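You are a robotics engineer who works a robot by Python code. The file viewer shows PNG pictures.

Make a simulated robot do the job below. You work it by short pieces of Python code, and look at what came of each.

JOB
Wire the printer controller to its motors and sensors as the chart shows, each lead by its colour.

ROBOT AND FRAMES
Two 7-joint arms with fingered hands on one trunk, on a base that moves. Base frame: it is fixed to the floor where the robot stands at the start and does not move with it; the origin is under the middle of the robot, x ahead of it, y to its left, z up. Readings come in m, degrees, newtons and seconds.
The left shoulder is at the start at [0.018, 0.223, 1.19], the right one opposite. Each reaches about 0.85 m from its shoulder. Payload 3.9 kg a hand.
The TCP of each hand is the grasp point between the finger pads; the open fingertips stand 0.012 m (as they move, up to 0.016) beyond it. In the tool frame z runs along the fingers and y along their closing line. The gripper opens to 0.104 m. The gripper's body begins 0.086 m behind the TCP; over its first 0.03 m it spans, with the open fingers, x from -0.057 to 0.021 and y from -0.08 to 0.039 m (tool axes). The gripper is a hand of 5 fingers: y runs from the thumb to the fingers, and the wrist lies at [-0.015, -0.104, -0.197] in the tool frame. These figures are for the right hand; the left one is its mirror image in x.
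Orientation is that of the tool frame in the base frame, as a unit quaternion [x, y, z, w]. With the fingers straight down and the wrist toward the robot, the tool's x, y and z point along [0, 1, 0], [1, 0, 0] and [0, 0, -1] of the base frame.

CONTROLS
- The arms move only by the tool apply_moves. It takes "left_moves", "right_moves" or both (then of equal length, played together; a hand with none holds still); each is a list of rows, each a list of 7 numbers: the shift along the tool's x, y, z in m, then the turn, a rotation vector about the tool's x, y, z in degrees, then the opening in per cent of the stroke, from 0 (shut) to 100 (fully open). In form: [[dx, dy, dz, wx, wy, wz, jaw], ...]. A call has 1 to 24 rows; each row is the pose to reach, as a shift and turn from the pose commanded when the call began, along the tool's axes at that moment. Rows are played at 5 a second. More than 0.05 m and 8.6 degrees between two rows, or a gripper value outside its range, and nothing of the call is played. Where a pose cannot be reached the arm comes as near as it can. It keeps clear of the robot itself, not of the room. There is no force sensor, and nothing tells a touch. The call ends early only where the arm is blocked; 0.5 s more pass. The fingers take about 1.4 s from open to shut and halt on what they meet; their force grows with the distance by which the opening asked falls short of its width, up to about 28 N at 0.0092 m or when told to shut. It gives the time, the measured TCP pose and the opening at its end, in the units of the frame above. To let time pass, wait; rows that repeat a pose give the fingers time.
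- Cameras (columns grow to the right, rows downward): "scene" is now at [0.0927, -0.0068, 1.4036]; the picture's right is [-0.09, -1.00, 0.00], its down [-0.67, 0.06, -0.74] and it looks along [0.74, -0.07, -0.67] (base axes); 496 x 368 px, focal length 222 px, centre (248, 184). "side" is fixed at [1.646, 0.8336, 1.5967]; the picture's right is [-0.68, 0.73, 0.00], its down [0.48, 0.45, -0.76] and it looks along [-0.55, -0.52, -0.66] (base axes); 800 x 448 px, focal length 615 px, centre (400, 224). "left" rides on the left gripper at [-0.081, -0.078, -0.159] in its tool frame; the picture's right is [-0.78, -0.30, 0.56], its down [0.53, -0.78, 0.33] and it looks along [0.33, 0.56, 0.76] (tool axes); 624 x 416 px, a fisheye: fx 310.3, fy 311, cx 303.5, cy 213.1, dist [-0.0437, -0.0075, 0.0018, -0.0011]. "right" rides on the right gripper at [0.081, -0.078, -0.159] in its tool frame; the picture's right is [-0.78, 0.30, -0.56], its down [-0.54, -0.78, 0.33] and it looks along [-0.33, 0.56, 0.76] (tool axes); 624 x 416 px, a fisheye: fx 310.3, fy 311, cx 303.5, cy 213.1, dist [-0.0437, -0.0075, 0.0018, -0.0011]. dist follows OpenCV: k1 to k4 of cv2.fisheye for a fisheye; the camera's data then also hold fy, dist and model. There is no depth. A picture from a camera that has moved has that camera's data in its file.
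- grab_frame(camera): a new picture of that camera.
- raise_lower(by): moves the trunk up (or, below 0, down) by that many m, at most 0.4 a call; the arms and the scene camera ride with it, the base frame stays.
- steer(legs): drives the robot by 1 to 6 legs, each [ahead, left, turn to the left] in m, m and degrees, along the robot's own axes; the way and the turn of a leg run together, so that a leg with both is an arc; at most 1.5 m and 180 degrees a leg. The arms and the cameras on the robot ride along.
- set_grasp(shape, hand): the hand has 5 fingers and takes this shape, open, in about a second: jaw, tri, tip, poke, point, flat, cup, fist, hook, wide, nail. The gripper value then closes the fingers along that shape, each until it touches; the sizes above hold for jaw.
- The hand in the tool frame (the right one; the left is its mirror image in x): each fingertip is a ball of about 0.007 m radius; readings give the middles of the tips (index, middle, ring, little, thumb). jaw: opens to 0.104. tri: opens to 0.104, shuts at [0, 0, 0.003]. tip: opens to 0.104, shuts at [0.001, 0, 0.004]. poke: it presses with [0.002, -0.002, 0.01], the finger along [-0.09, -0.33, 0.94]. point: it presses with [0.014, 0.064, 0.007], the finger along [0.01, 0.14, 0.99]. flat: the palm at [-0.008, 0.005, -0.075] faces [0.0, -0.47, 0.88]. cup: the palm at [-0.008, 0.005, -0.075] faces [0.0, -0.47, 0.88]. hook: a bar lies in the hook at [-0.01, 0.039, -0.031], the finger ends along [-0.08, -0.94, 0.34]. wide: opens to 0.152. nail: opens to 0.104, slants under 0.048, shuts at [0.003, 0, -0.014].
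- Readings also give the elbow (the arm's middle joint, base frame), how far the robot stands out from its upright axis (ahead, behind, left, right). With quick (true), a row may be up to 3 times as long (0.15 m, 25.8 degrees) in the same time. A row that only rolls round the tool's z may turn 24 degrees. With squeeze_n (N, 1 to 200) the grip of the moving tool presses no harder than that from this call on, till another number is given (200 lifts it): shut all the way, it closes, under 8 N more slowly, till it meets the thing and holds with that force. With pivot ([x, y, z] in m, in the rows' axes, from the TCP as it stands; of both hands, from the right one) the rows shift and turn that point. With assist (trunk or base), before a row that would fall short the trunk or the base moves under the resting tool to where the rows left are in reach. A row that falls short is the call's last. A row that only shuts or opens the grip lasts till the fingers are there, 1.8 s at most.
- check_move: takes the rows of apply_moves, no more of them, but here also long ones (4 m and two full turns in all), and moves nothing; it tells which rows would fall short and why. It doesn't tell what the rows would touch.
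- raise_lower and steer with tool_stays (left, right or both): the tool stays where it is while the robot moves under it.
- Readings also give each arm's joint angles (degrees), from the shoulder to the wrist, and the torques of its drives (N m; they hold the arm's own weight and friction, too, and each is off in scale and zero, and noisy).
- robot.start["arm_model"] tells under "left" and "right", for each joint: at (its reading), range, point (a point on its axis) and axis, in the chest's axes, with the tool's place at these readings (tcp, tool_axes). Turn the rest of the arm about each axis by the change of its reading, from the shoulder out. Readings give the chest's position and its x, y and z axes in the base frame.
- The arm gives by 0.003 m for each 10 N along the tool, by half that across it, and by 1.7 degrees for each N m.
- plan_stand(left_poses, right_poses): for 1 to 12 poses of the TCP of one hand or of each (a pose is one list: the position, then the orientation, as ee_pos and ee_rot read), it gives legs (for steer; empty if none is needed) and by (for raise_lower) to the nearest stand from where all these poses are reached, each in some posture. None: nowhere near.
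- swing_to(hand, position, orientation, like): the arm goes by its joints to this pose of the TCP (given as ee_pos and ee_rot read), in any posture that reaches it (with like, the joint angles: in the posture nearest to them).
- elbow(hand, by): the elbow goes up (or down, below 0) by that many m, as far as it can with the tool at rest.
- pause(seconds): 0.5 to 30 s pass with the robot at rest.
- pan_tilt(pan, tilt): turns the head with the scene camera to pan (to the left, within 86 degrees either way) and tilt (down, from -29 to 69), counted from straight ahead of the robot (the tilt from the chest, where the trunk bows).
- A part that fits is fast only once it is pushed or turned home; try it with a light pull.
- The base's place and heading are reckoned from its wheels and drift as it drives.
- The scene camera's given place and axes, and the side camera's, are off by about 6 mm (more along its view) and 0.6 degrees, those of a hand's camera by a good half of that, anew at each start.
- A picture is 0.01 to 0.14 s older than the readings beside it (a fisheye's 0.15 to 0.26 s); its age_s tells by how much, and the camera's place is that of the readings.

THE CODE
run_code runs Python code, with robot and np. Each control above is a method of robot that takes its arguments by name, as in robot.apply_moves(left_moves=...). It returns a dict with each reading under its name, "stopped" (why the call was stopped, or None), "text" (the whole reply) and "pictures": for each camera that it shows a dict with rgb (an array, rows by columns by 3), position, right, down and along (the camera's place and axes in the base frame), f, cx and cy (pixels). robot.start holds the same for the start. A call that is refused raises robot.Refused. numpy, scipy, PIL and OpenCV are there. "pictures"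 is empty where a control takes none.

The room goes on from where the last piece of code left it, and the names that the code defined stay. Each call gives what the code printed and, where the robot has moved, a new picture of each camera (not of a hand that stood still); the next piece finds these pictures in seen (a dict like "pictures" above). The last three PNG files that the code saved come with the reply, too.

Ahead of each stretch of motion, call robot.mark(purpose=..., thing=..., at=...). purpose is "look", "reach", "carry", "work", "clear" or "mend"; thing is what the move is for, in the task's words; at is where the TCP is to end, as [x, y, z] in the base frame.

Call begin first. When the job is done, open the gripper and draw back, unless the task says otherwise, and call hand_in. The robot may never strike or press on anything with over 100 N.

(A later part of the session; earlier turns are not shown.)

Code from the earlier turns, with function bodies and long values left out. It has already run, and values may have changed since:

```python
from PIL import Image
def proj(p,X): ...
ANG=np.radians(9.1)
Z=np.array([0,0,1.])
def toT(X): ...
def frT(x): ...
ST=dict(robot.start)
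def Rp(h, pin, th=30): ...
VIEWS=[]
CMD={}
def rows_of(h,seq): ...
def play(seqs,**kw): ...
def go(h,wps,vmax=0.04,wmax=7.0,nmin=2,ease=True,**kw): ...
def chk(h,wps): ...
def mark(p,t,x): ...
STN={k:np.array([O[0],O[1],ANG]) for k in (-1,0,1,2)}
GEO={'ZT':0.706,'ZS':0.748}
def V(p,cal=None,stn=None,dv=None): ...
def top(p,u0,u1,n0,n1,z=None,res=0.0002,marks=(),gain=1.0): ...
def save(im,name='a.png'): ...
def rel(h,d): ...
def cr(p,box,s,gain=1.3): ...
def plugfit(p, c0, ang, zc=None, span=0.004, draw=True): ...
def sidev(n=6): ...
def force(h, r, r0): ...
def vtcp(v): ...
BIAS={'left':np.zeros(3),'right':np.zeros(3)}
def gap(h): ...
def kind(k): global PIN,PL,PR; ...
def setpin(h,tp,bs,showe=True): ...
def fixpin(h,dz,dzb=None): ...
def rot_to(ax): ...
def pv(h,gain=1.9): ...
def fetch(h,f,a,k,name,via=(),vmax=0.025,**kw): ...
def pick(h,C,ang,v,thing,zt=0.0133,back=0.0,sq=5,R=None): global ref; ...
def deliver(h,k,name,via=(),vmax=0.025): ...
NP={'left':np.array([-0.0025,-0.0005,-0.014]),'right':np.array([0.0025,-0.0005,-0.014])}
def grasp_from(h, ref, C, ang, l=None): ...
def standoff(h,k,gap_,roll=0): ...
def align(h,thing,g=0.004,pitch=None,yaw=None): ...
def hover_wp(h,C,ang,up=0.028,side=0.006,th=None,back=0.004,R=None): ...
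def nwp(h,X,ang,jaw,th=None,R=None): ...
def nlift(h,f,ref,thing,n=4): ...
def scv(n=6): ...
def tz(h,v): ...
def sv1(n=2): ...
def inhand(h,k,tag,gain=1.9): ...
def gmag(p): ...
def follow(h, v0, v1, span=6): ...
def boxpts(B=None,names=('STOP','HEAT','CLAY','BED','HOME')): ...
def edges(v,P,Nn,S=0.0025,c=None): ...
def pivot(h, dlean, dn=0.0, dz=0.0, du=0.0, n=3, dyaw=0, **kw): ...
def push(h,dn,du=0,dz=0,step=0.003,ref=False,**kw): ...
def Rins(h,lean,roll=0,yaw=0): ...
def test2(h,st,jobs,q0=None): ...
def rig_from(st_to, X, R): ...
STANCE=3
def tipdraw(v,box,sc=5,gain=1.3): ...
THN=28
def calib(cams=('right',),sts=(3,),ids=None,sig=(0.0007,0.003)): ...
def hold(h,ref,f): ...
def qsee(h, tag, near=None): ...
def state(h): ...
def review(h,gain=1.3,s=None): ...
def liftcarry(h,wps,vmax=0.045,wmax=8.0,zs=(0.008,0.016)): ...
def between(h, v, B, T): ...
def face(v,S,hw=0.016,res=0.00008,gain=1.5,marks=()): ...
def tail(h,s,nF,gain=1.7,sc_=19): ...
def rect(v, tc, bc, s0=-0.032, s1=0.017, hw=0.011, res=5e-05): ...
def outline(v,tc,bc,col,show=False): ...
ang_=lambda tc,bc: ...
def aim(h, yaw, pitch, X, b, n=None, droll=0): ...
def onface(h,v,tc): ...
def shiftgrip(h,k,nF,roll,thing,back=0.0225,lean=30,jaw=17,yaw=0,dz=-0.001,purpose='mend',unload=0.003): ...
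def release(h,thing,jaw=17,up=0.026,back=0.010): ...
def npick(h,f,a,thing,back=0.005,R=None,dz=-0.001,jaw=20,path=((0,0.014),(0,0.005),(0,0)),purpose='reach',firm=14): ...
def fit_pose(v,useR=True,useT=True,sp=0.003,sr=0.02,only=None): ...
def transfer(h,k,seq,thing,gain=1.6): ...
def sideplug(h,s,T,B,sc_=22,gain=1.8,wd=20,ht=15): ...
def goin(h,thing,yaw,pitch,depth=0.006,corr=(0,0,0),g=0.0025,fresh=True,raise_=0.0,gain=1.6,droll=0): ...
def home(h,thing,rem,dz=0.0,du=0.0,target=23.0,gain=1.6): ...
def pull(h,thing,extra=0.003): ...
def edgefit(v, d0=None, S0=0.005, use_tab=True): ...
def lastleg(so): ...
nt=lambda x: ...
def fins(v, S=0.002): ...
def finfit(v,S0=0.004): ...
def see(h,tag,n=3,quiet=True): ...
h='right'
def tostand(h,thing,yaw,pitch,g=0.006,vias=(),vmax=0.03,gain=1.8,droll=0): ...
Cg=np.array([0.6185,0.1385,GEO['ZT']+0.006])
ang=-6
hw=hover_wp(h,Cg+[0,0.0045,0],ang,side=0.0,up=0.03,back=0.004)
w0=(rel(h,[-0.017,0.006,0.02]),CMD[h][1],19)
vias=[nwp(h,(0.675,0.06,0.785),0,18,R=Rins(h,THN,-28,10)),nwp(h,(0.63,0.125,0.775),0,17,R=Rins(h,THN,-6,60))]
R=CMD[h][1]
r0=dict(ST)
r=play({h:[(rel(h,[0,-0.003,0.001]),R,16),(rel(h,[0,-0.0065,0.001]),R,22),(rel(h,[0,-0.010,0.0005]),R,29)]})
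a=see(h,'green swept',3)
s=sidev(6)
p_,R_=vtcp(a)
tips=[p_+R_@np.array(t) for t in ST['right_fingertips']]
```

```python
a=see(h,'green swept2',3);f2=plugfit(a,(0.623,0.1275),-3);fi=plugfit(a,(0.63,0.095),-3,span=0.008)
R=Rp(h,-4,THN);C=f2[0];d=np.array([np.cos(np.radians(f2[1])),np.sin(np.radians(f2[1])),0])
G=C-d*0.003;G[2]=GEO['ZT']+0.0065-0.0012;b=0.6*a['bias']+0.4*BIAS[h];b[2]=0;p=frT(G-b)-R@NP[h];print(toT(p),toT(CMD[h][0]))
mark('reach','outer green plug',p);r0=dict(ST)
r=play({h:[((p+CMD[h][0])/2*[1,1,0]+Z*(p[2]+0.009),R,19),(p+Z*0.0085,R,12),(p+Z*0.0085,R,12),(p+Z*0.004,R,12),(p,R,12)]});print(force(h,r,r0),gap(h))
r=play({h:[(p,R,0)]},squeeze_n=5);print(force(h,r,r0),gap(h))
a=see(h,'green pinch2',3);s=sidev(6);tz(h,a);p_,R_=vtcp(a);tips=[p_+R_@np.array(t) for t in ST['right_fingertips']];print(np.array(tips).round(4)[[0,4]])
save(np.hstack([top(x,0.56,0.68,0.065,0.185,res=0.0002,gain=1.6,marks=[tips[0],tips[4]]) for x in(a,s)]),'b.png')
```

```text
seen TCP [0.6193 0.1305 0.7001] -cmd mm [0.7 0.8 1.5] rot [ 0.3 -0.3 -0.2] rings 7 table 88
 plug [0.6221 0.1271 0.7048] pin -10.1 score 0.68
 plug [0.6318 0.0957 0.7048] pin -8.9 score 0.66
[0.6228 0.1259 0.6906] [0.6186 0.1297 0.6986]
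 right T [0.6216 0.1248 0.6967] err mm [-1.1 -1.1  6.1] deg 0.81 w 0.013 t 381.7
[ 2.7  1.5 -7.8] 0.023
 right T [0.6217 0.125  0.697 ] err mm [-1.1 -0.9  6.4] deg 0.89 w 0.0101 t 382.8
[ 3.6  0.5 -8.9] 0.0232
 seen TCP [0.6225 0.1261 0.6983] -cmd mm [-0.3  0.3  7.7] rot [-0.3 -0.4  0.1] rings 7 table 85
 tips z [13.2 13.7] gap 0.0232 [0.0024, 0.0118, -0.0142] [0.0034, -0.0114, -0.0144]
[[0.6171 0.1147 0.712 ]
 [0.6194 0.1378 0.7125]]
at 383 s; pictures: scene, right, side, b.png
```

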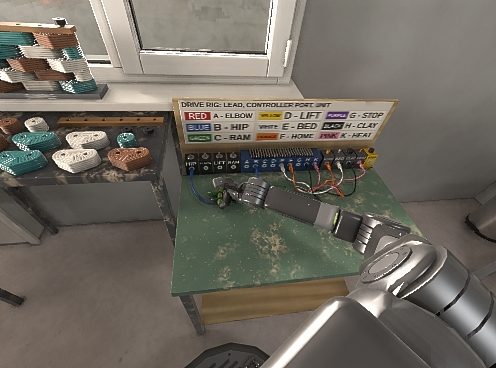

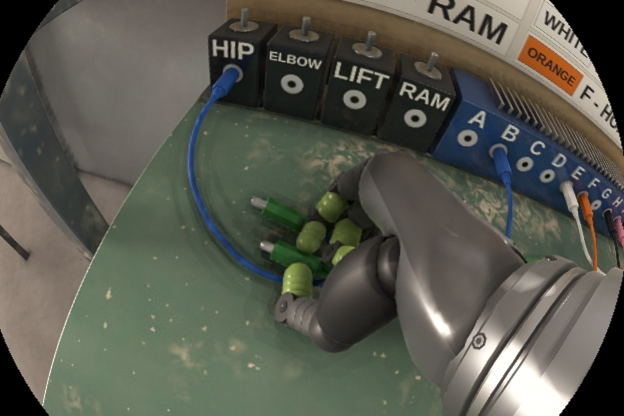

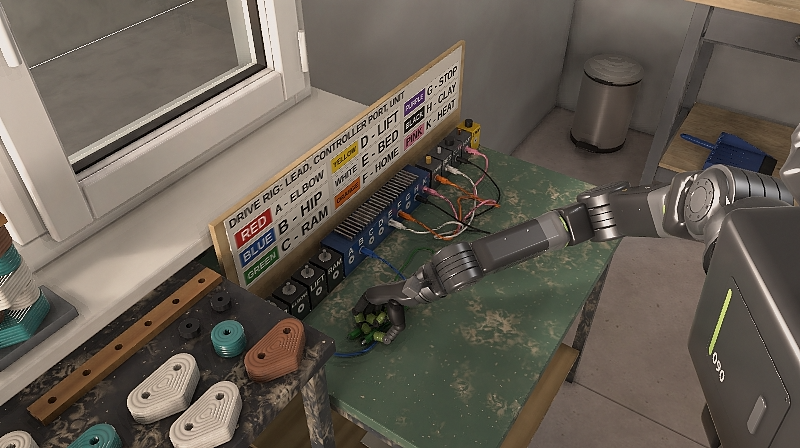

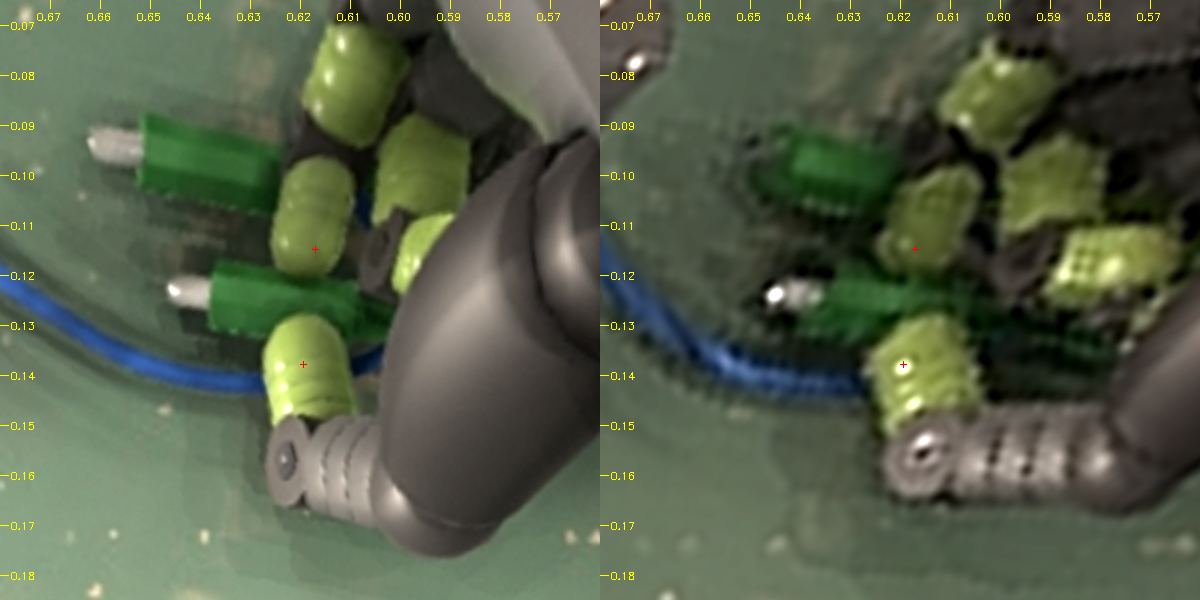

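```python
R=CMD[h][1];mark('carry','outer green plug, off the blue cord',rel(h,[-0.006,0.058,0]))
pts=[(0,0,0.006),(0,0,0.011),(-0.0005,0.006,0.0145),(-0.002,0.020,0.015),(-0.004,0.040,0.014),(-0.006,0.054,0.011),(-0.006,0.058,0.0065)]
r=play({h:[(rel(h,x),R,0) for x in pts]});print(force(h,r,r0),gap(h))
a=see(h,'green moved',3);s=sidev(6);tz(h,a);p_,R_=vtcp(a);tips=[p_+R_@np.array(t) for t in ST['right_fingertips']];print(np.array(tips).round(4)[[0,4]])
save(np.hstack([top(x,0.55,0.68,0.075,0.225,res=0.00025,gain=1.6,marks=[tips[0],tips[4]]) for x in(a,s)]),'b.png')
```

```text
right T [0.6168 0.184  0.6989] err mm [0.  0.1 1.8] deg 0.33 w 0.0096 t 384.8
[-0.3  0.7  0.2] 0.0228
 seen TCP [0.6173 0.1832 0.6996] -cmd mm [ 0.5 -0.7  2.5] rot [-0.  -0.3  0.1] rings 7 table 88
 tips z [14.8 16.5] gap 0.0228 [0.0043, 0.0106, -0.0136] [0.0024, -0.0119, -0.0166]
[[0.6139 0.1728 0.7136]
 [0.6124 0.1955 0.7153]]
at 385 s; pictures: scene, right, side, b.png
```

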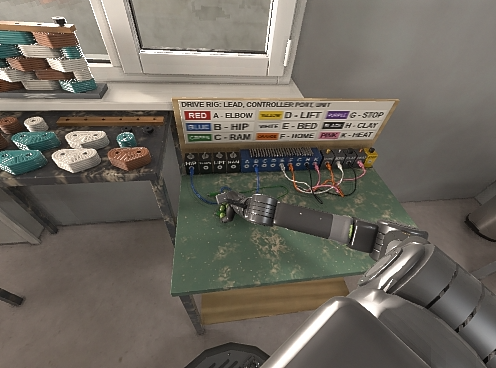

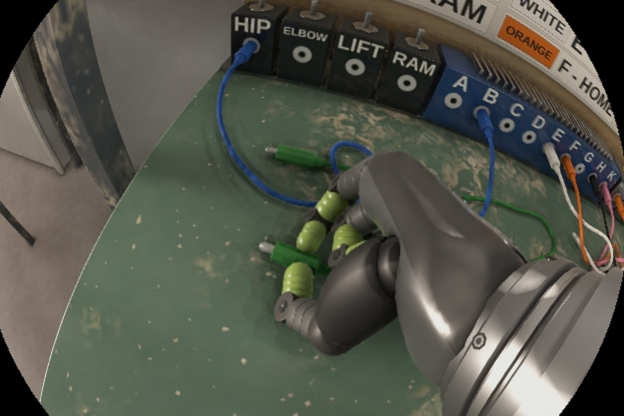

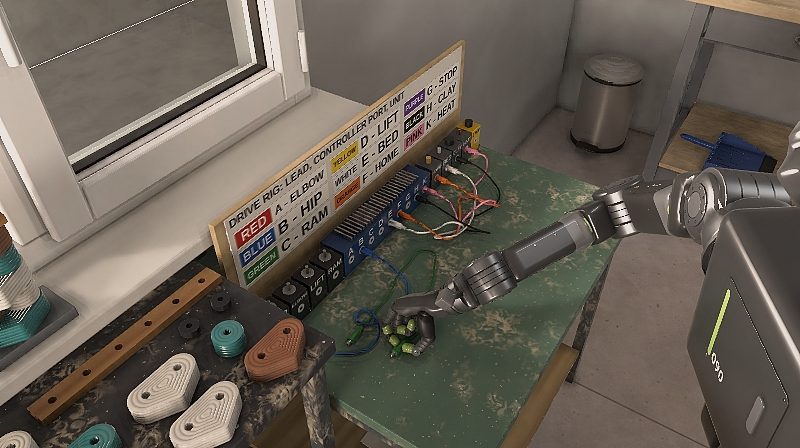

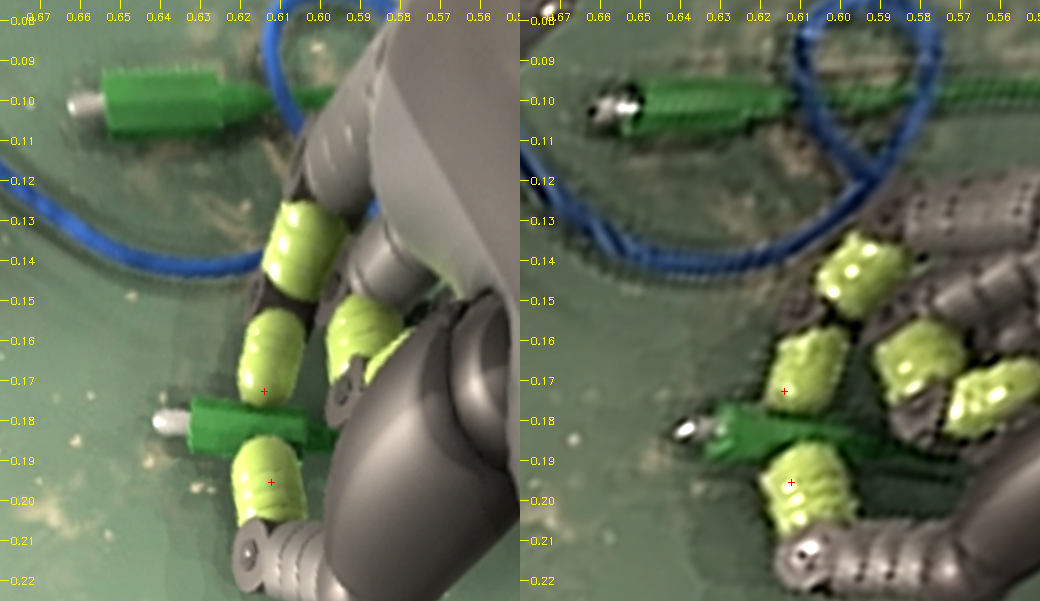

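```python
f2=plugfit(a,(0.618,0.182),-7,zc=GEO['ZT']+0.009);f2=(f2[0]*[1,1,0]+[0,0,GEO['ZT']+0.006],f2[1],f2[2])
play({h:[(rel(h,[0,0,-0.0035]),CMD[h][1],0)]})
ref=npick(h,f2,a,'outer green plug',back=0.0045,dz=-0.0018,jaw=16,path=((0,0.003),(0,0)))
f3=plugfit(ref,f2[0][:2],f2[1]);save(np.hstack([f2[2],f3[2]]))
s=sidev(4);save(top(s,0.30,0.72,-0.02,0.26,res=0.0005,gain=1.5),'c.png')
```

```text
plug [0.6182 0.184  0.7078] pin -5.6 score 0.64
 right T [0.6151 0.1842 0.6959] err mm [-1.7  0.3  2.3] deg 0.43 w 0.0096 t 385.4
 right T [0.6164 0.1842 0.6936] err mm [-1.   0.9  3.6] deg 0.48 w 0.0147 t 386.3
 table force [ 0.3  1.2 -1.1]
 right T [0.6179 0.1831 0.6953] err mm [ 0.4 -0.3  5.3] deg 0.52 w 0.0101 t 387.4
 gap 0.0257
 right T [0.6185 0.1845 0.6936] err mm [1.1 1.1 3.6] deg 0.48 w 0.0083 t 388.4
 gap 0.0228 [-1.2  1.2 -0.2]
 seen TCP [0.6183 0.1839 0.6931] -cmd mm [0.9 0.6 3.1] rot [-0.1 -0.4  0.2] rings 7 table 121
 tips z [ 8.9 10.1] gap 0.0228 [0.0046, 0.0097, -0.0142] [0.0035, -0.013, -0.0161]
 plug [0.619  0.1859 0.7048] pin -0.2 score 0.56
at 388 s; pictures: scene, right, side, a.png, c.png
```

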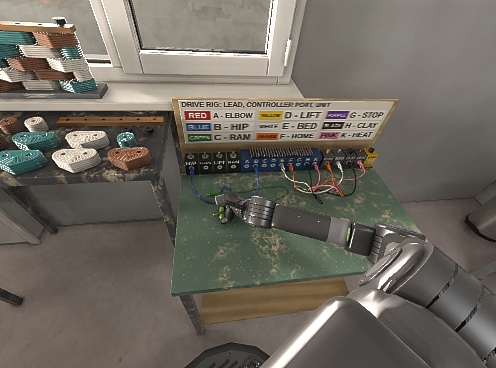

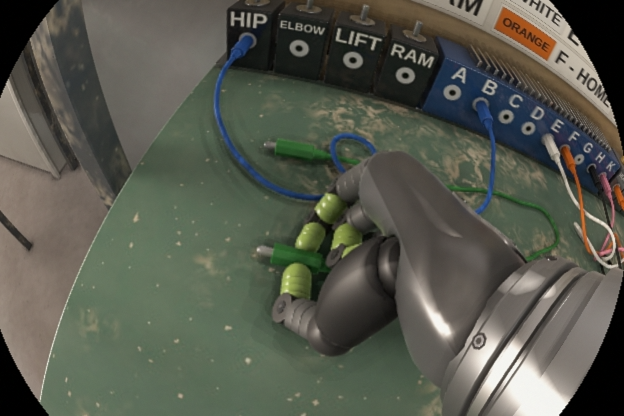

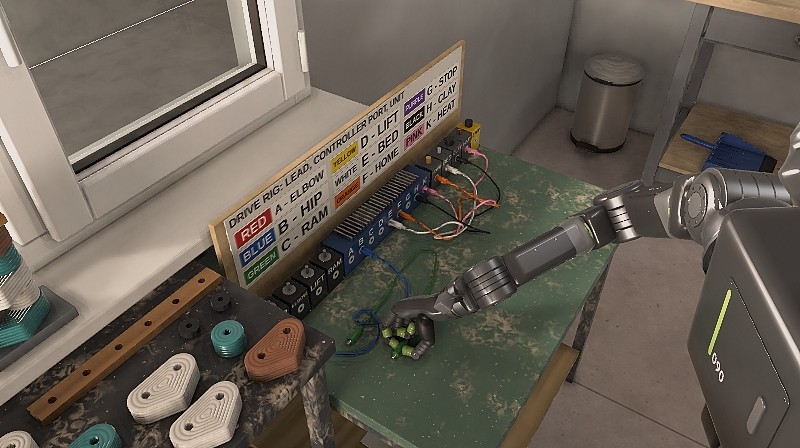

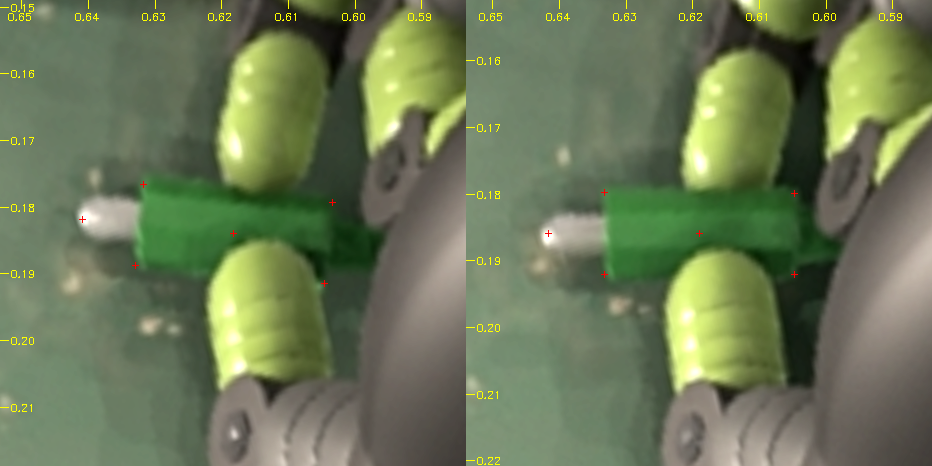

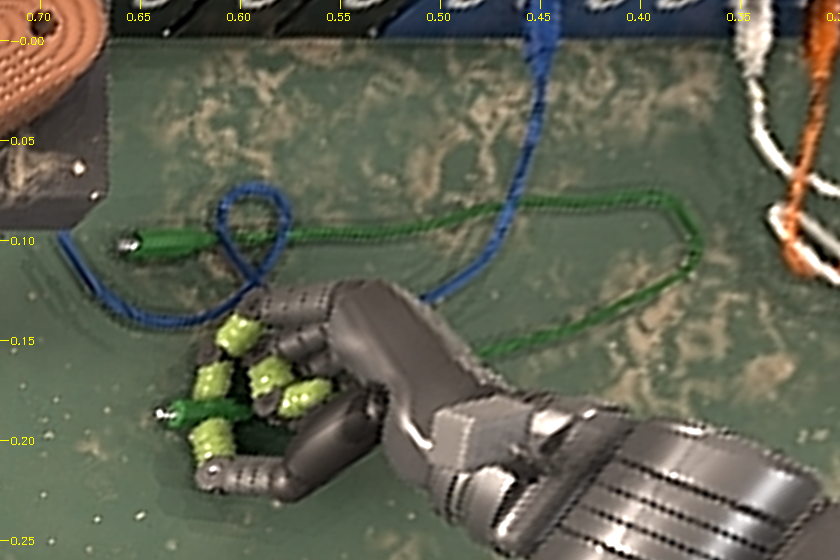

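```python
H=hold(h,ref,f3)
so=standoff(h,'C',0.008,-25)
via=[nwp(h,(0.60,0.185,0.755),-10,0),nwp(h,(0.525,0.17,0.785),0,0,R=Rins(h,THN,-8,50)),nwp(h,(0.457,0.11,0.772),0,0,R=Rins(h,THN,-21,12))]
seq=liftcarry(h,via+lastleg(so),vmax=0.036)
r=robot.check_move(right_moves=rows_of(h,seq));print(r['text'][:200],len(seq))
assert 'every row' in r['text']
transfer(h,'C',seq,'green plug to port C',gain=1.8)
```

```text
in tool [ 0.006  -0.002  -0.0101] [ 0.8762 -0.0905  0.4733]
 grip 18.4 mm behind the front
every row is in reach
right fingertips at the last pose, as now bent (base frame): [[1.0, 0.187, 0.738], [0.996, 0.217, 0.773], [0.998, 0.236, 0.774], [0.998, 0.249, 0.774], [1.02, 0.19, 0.749]] 17
 right T [0.4459 0.029  0.7295] err mm [ 0.4 -1.1  1.9] deg 0.23 w 0.0069 t 392.4
 fin fit -cmd mm [ 0.5  1.2 -0.2] dv [ 2.2  1.7  1.5 -0.4  2.4 -1.2] rings ['G', 'A'] fins 40 rms 0.59
 seen TCP [0.4461 0.0314 0.7274] -cmd mm [ 0.5  1.2 -0.2] rot [0.1 0.  0.1] rings 2 table 39
 gap 0.0236 [0.0045, 0.0098, -0.0127] [0.0035, -0.0137, -0.0149] if rigid: tip-socket [-0.1  7.9 -0.1] yaw,pitch 0.2 -0.4 cam [0.4438 0.0302 0.9204]
at 392 s; pictures: scene, right, side, a.png, b.png
```

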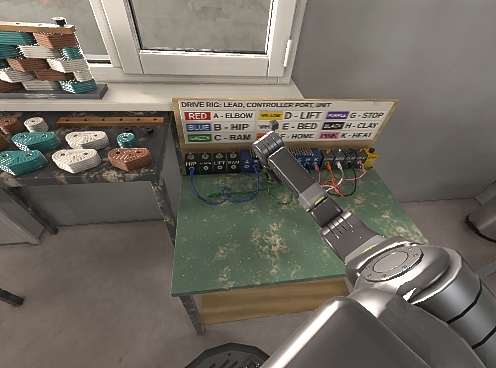

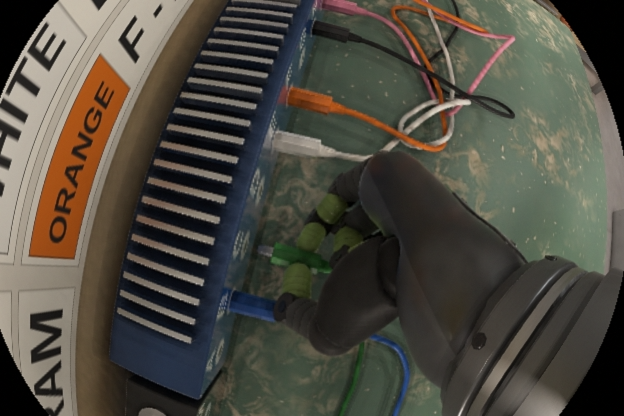

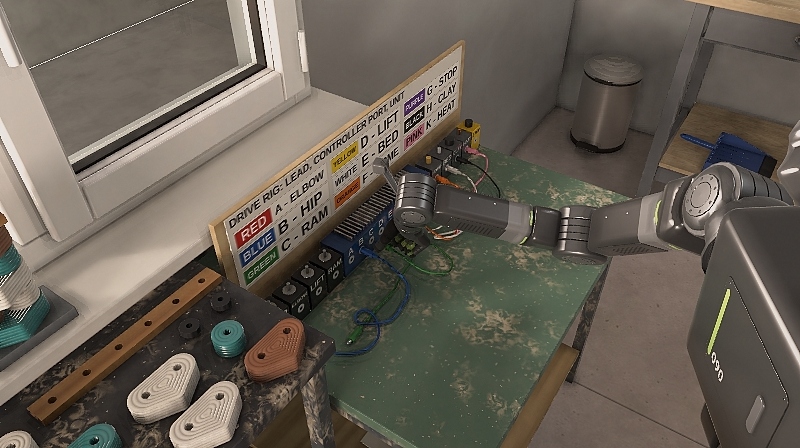

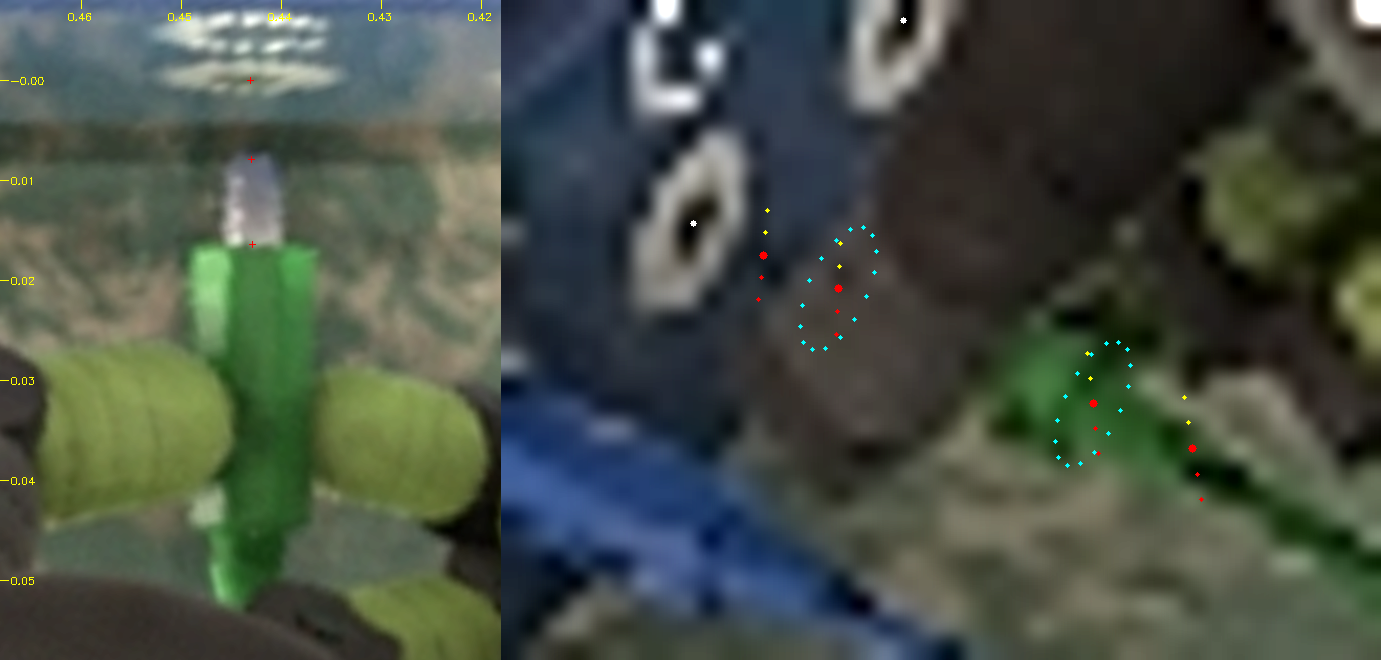

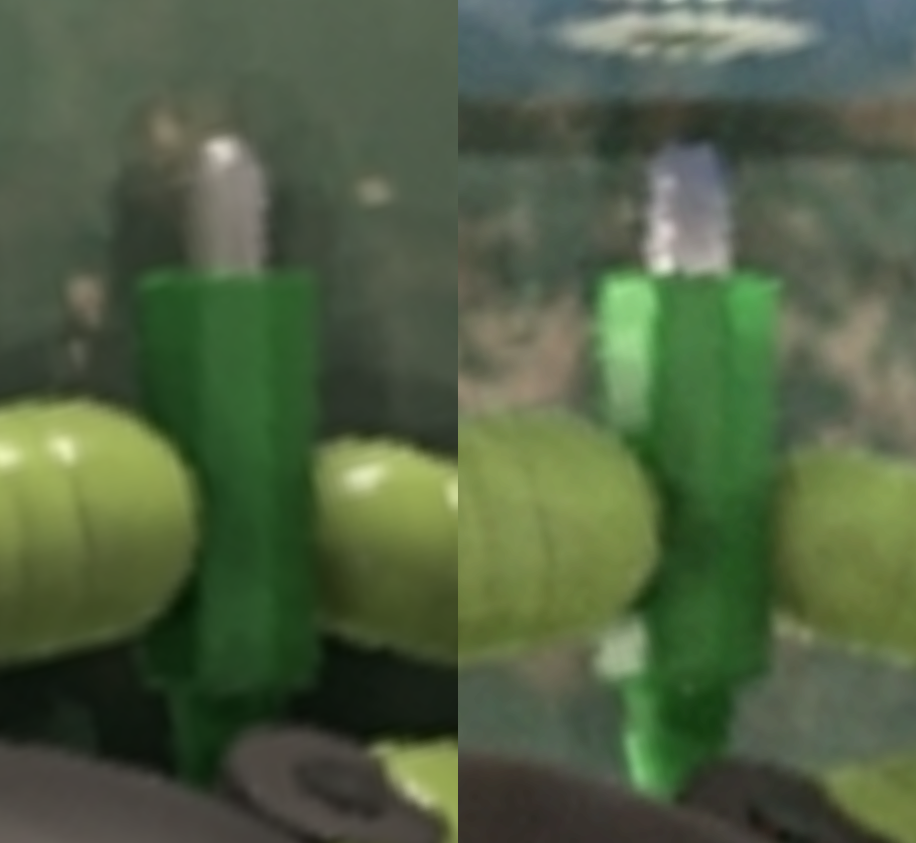

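```python
setpin(h,(252,156),(253,247),showe=False);fixpin(h,-0.5,-0.7);T,B,y_,p_=state(h);print(y_,p_)
s=sidev(14);im=sideplug(h,s,T,B,gain=2.6,sc_=26);save(im,'a.png')
cs=V(s);q=proj(cs,B-[0,-0.012,0]).round().astype(int);save(np.clip(np.array(Image.fromarray(s['rgb']).crop((q[0]-20,q[1]-15,q[0]+20,q[1]+15)).resize((1040,780),Image.BICUBIC))*3.2,0,255).astype(np.uint8),'b.png')
```

```text
tip-socket [-0.2  7.5 -0.6]
0.637861417098935 1.2575677113505226
at 392 s; pictures: a.png, b.png
```

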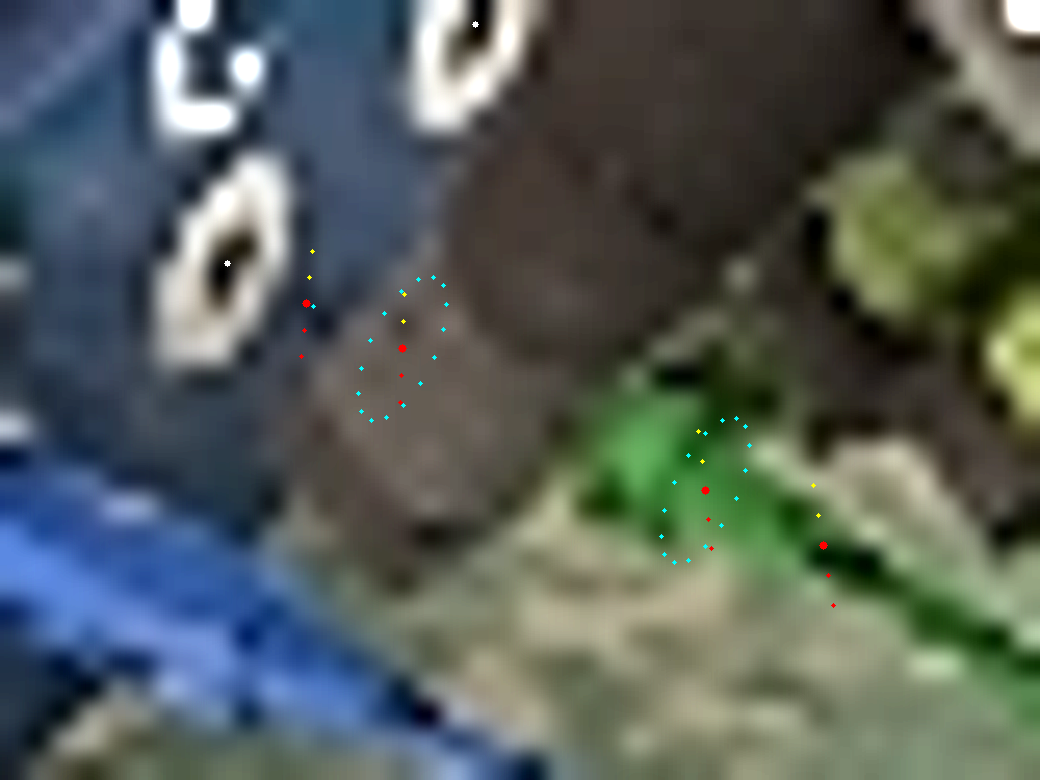

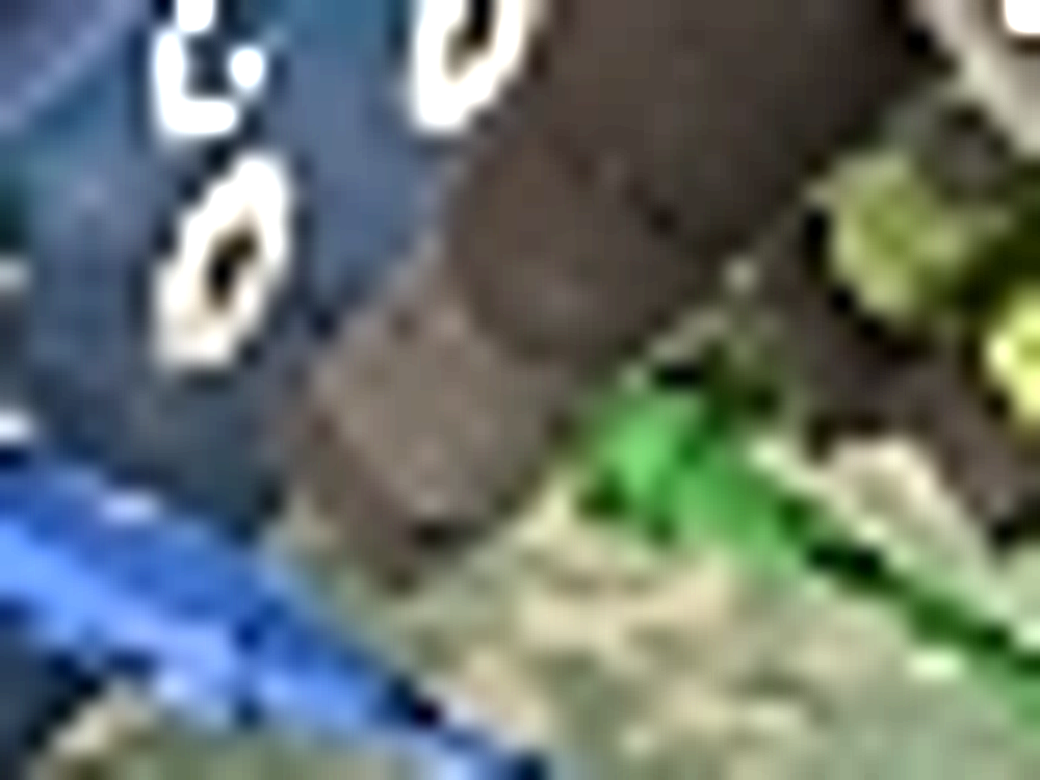

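```python
goin(h,'green plug into C',0.0,1.2,depth=0.0045,fresh=False,gain=1.8)
```

```text
tip-socket [-0.2  7.5 -0.6]
 right T [0.4468 0.0191 0.73  ] err mm [1.  0.7 1.3] deg 0.41 w 0.008 t 394.1
 force [ 0.9 -3.5  0.1] gap 0.022
 fin fit -cmd mm [ 1.1  3.2 -0. ] dv [ 3.6  1.7  0.7  0.2  0.5 -1.2] rings [] fins 40 rms 0.2
 seen TCP [0.4469 0.0216 0.7287] -cmd mm [ 1.1  3.2 -0. ] rot [-0.2 -0.2  0.1] rings 0 table 85
 tip-socket [ 0.6 -2.4  0.3]
at 394 s; pictures: scene, right, side, a.png
```

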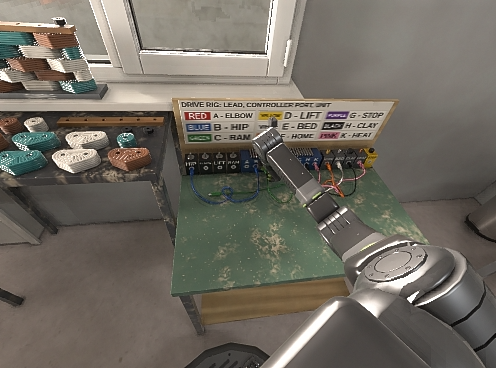

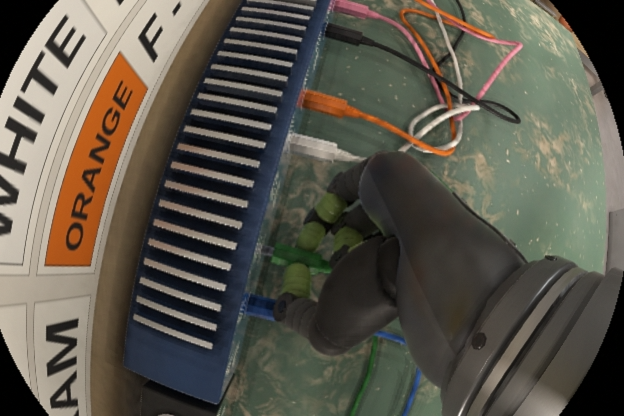

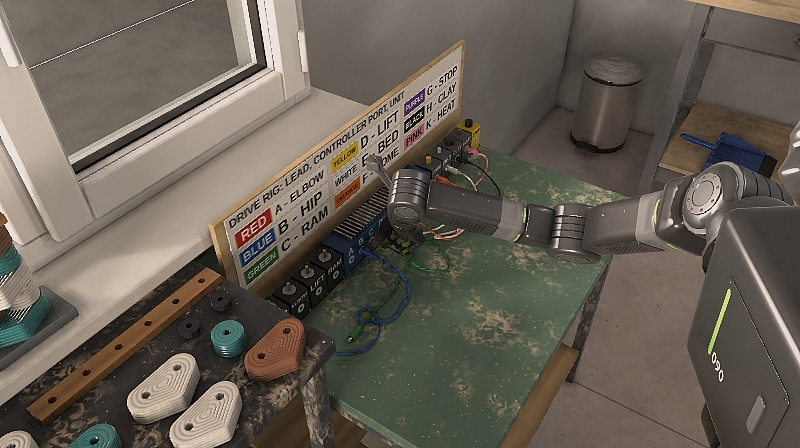

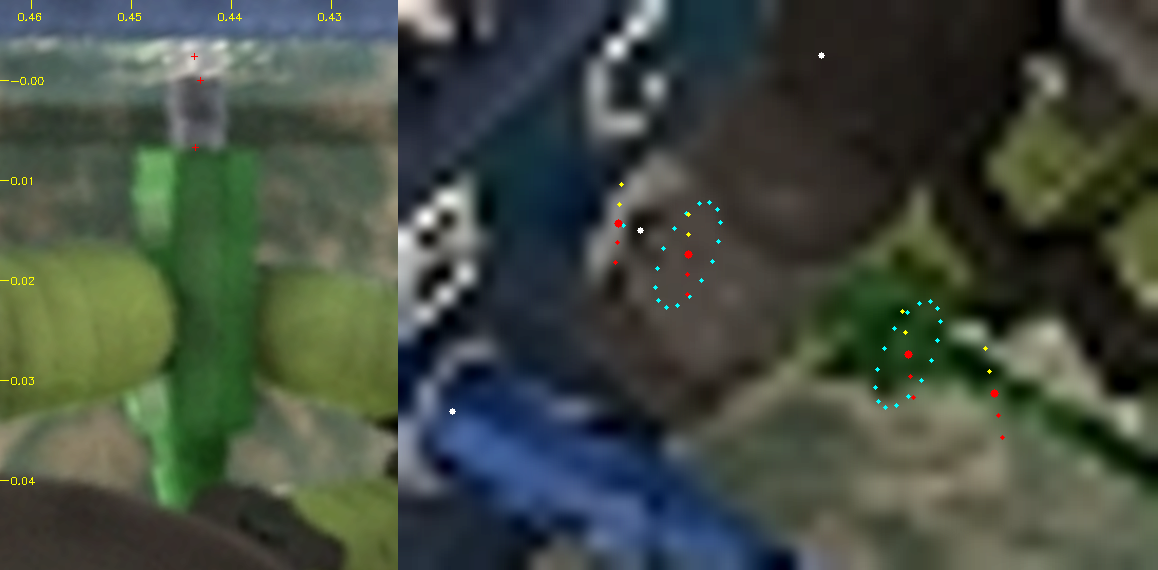

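```python
i1=home(h,'green plug in C',0.0068,du=0.0,dz=0.0,gain=2);save(i1)
```

```text
right T [0.4465 0.0079 0.7285] err mm [ 0.7  3.3 -0.2] deg 0.18 w 0.0065 t 395.2
 force [  1.6 -12.5  -0.2] gap 0.0221
 right T [0.446  0.006  0.7284] err mm [ 0.2  8.6 -0.3] deg 0.31 w 0.0069 t 395.9
 force [  0.9 -25.3  -0.1] gap 0.022
 fin fit -cmd mm [ 0.9 12.1 -0.7] dv [ 3.8  1.8  1.1 -1.9  0.8 -2.2] rings [] fins 38 rms 0.24
 seen TCP [0.4467 0.0096 0.7281] -cmd mm [ 0.9 12.1 -0.7] rot [ 0.2 -0.1  0. ] rings 0 table 119
at 396 s; pictures: scene, right, side, a.png
```

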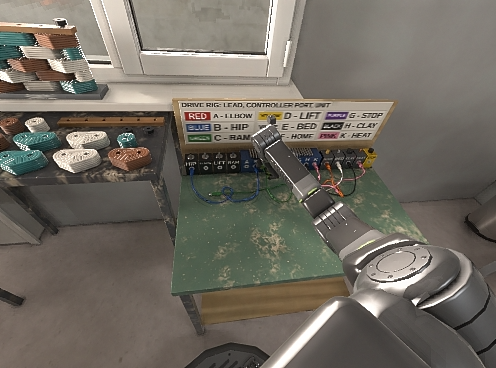

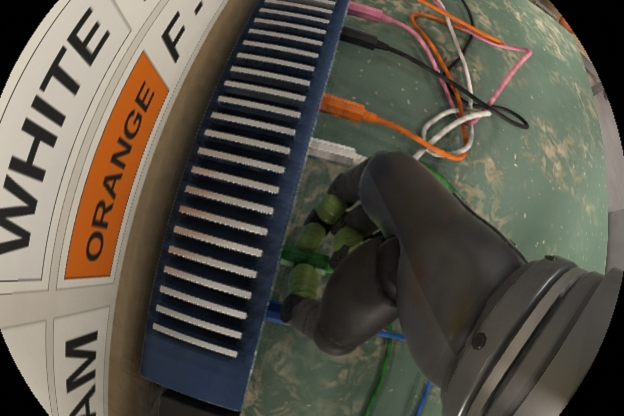

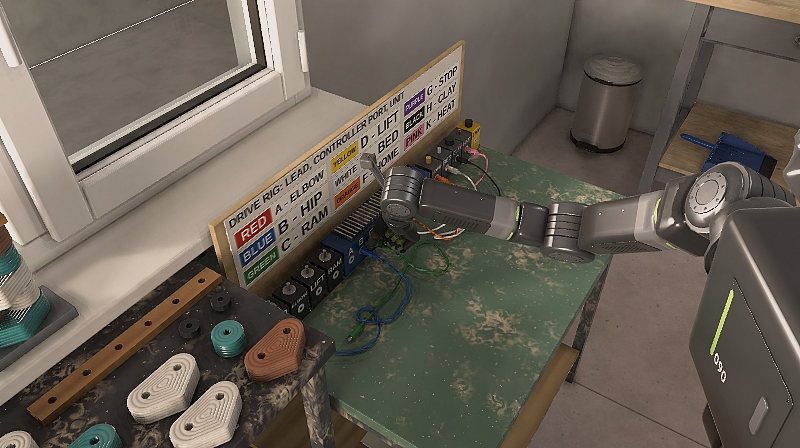

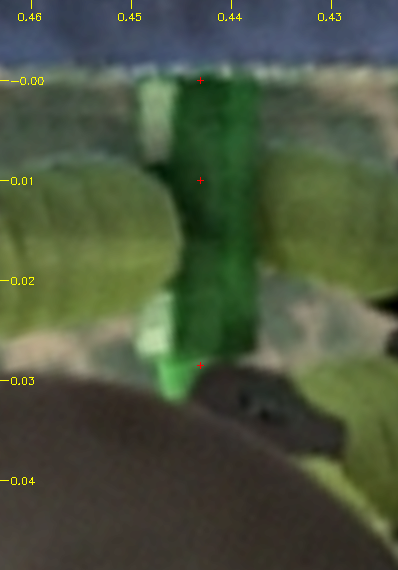

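```python
i2=pull(h,'green plug in C',extra=0.003);save(np.hstack([i1,i2]))
s=sidev(6);save(top(s,0.30,0.74,-0.02,0.26,res=0.0005,gain=1.5),'c.png')
```

```text
right T [0.4468 0.0103 0.73  ] err mm [ 1.  -1.7  1.3] deg 0.37 w 0.0054 t 397.0
 pull force [1.1 4.6 1.3] gap 0.0212
 fin fit -cmd mm [ 1.2  0.2 -0.6] dv [2.7 1.3 1.8 1.  0.8 1.4] rings [] fins 38 rms 0.19
 seen TCP [0.447  0.0121 0.7281] -cmd mm [ 1.2  0.2 -0.6] rot [-0.1 -0.2  0.1] rings 0 table 159
at 397 s; pictures: scene, right, left, side, a.png, c.png
```

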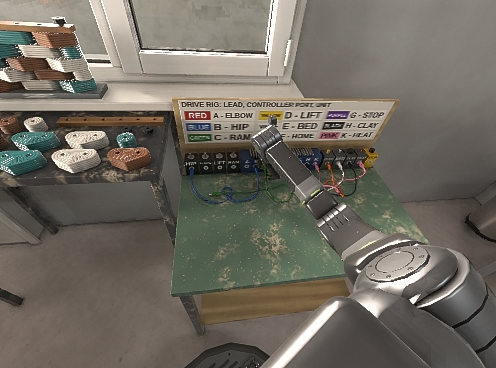

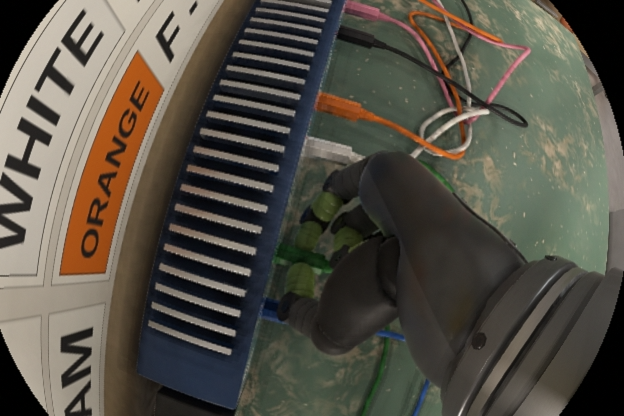

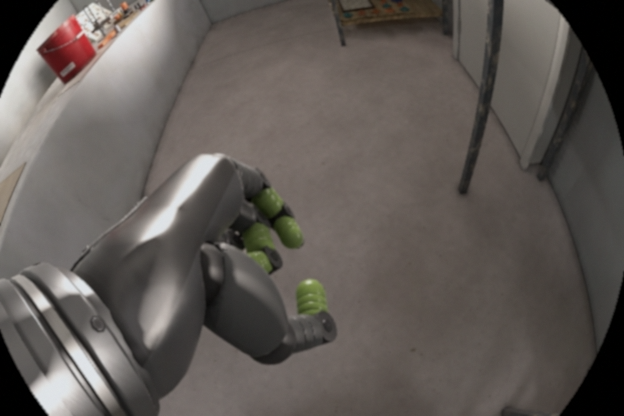

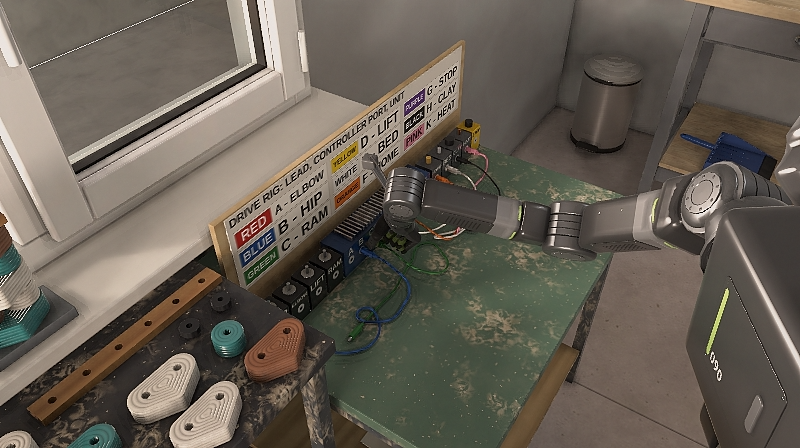

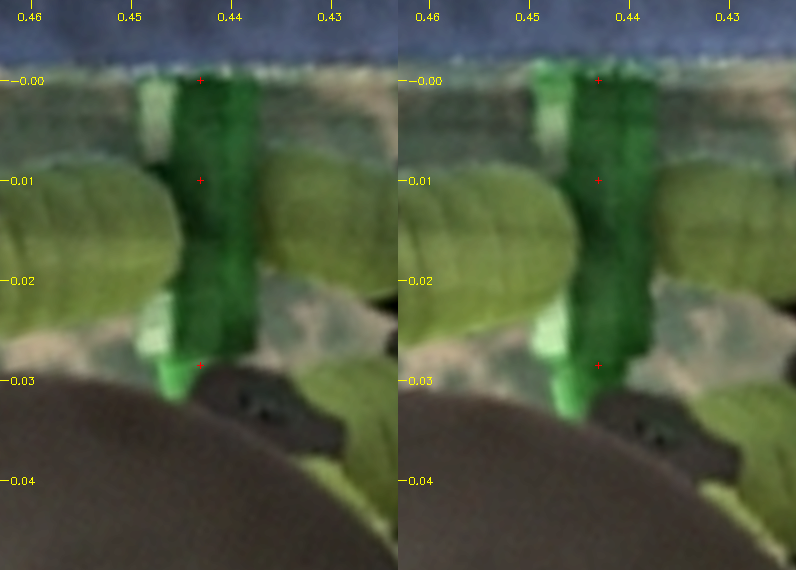

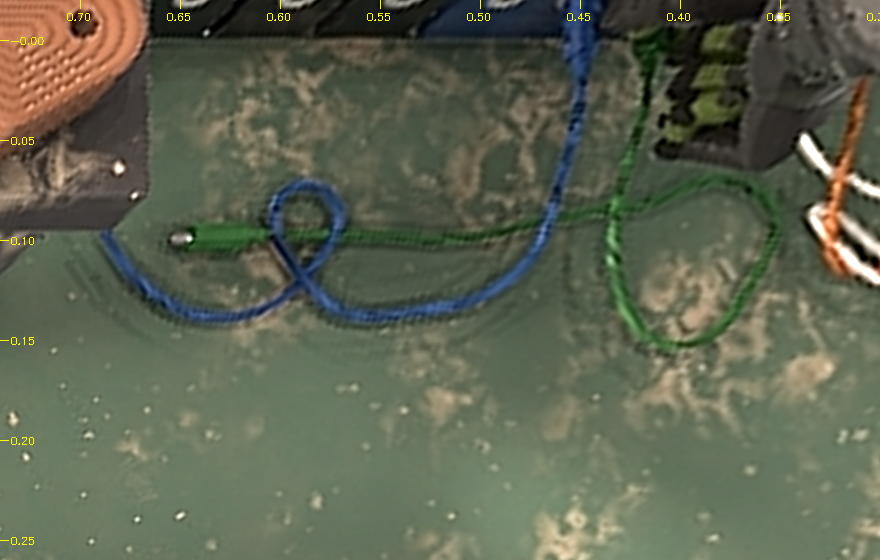

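```python
print(toT([0,0,0]),np.degrees(ANG),STN,STANCE)
allv=VIEWS if isinstance(VIEWS,list) else list(VIEWS.values())
print([(x['id'],x['cam'],x['tag'],x['stance']) for x in allv[:30]])
P0=robot.start['pictures'];print(P0.keys())
save(cr(P0['scene'],(0,0,496,368),2.4,1.2),'a.png');save(np.hstack([P0['left']['rgb'],P0['right']['rgb']]),'b.png');save(cr(P0['side'],(0,0,800,448),1.6,1.2),'c.png')
```

```text
[-0.5861  0.0076  0.    ] 9.165343401206137 {-1: array([0.5726, 0.0807, 0.163 ]), 0: array([0.5726, 0.0807, 0.163 ]), 1: array([0.5734, 0.0804, 0.1599]), 2: array([0.5843, 0.0778, 0.1718]), 3: array([0.5799, 0.0858, 0.16  ])} 3
[(0, 'left', 'arrive', 2), (1, 'left', 'arrive2', 2), (2, 'left', 'aboveblue', 2), (3, 'side', 'side0', -1), (4, 'left', 'L0', 0), (5, 'right', 'R0', 0), (6, 'left', 'L1', 1), (7, 'right', 'R1', 1), (8, 'left', 'b1near', 2), (9, 'left', 'b1down', 2), (10, 'left', 'b1shut', 2), (11, 'left', 'Bstand', 2), (12, 'left', 'b2near', 2), (13, 'left', 'b2down', 2), (14, 'left', 'b2shut', 2), (15, 'left', 'b2lift', 2), (16, 'left', 'Bstand2', 2), (17, 'left', 'Bstand2b', 2), (18, 'left', 'Bnear', 2), (19, 'left', 'Bin1', 2), (20, 'left', 'Bin2', 2), (21, 'left', 'Bout', 2), (22, 'left', 'Bregrip', 2), (23, 'left', 'Bpush', 2), (24, 'left', 'Bpush2', 2), (25, 'left', 'Bpush3', 2), (26, 'left', 'Bpush4', 2), (27, 'left', 'Bpull', 2), (28, 'left', 'b1hover', 2), (29, 'left', 'shut', 2)]
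dict_keys(['scene', 'right', 'left', 'side'])
at 397 s; pictures: a.png, b.png, c.png
```

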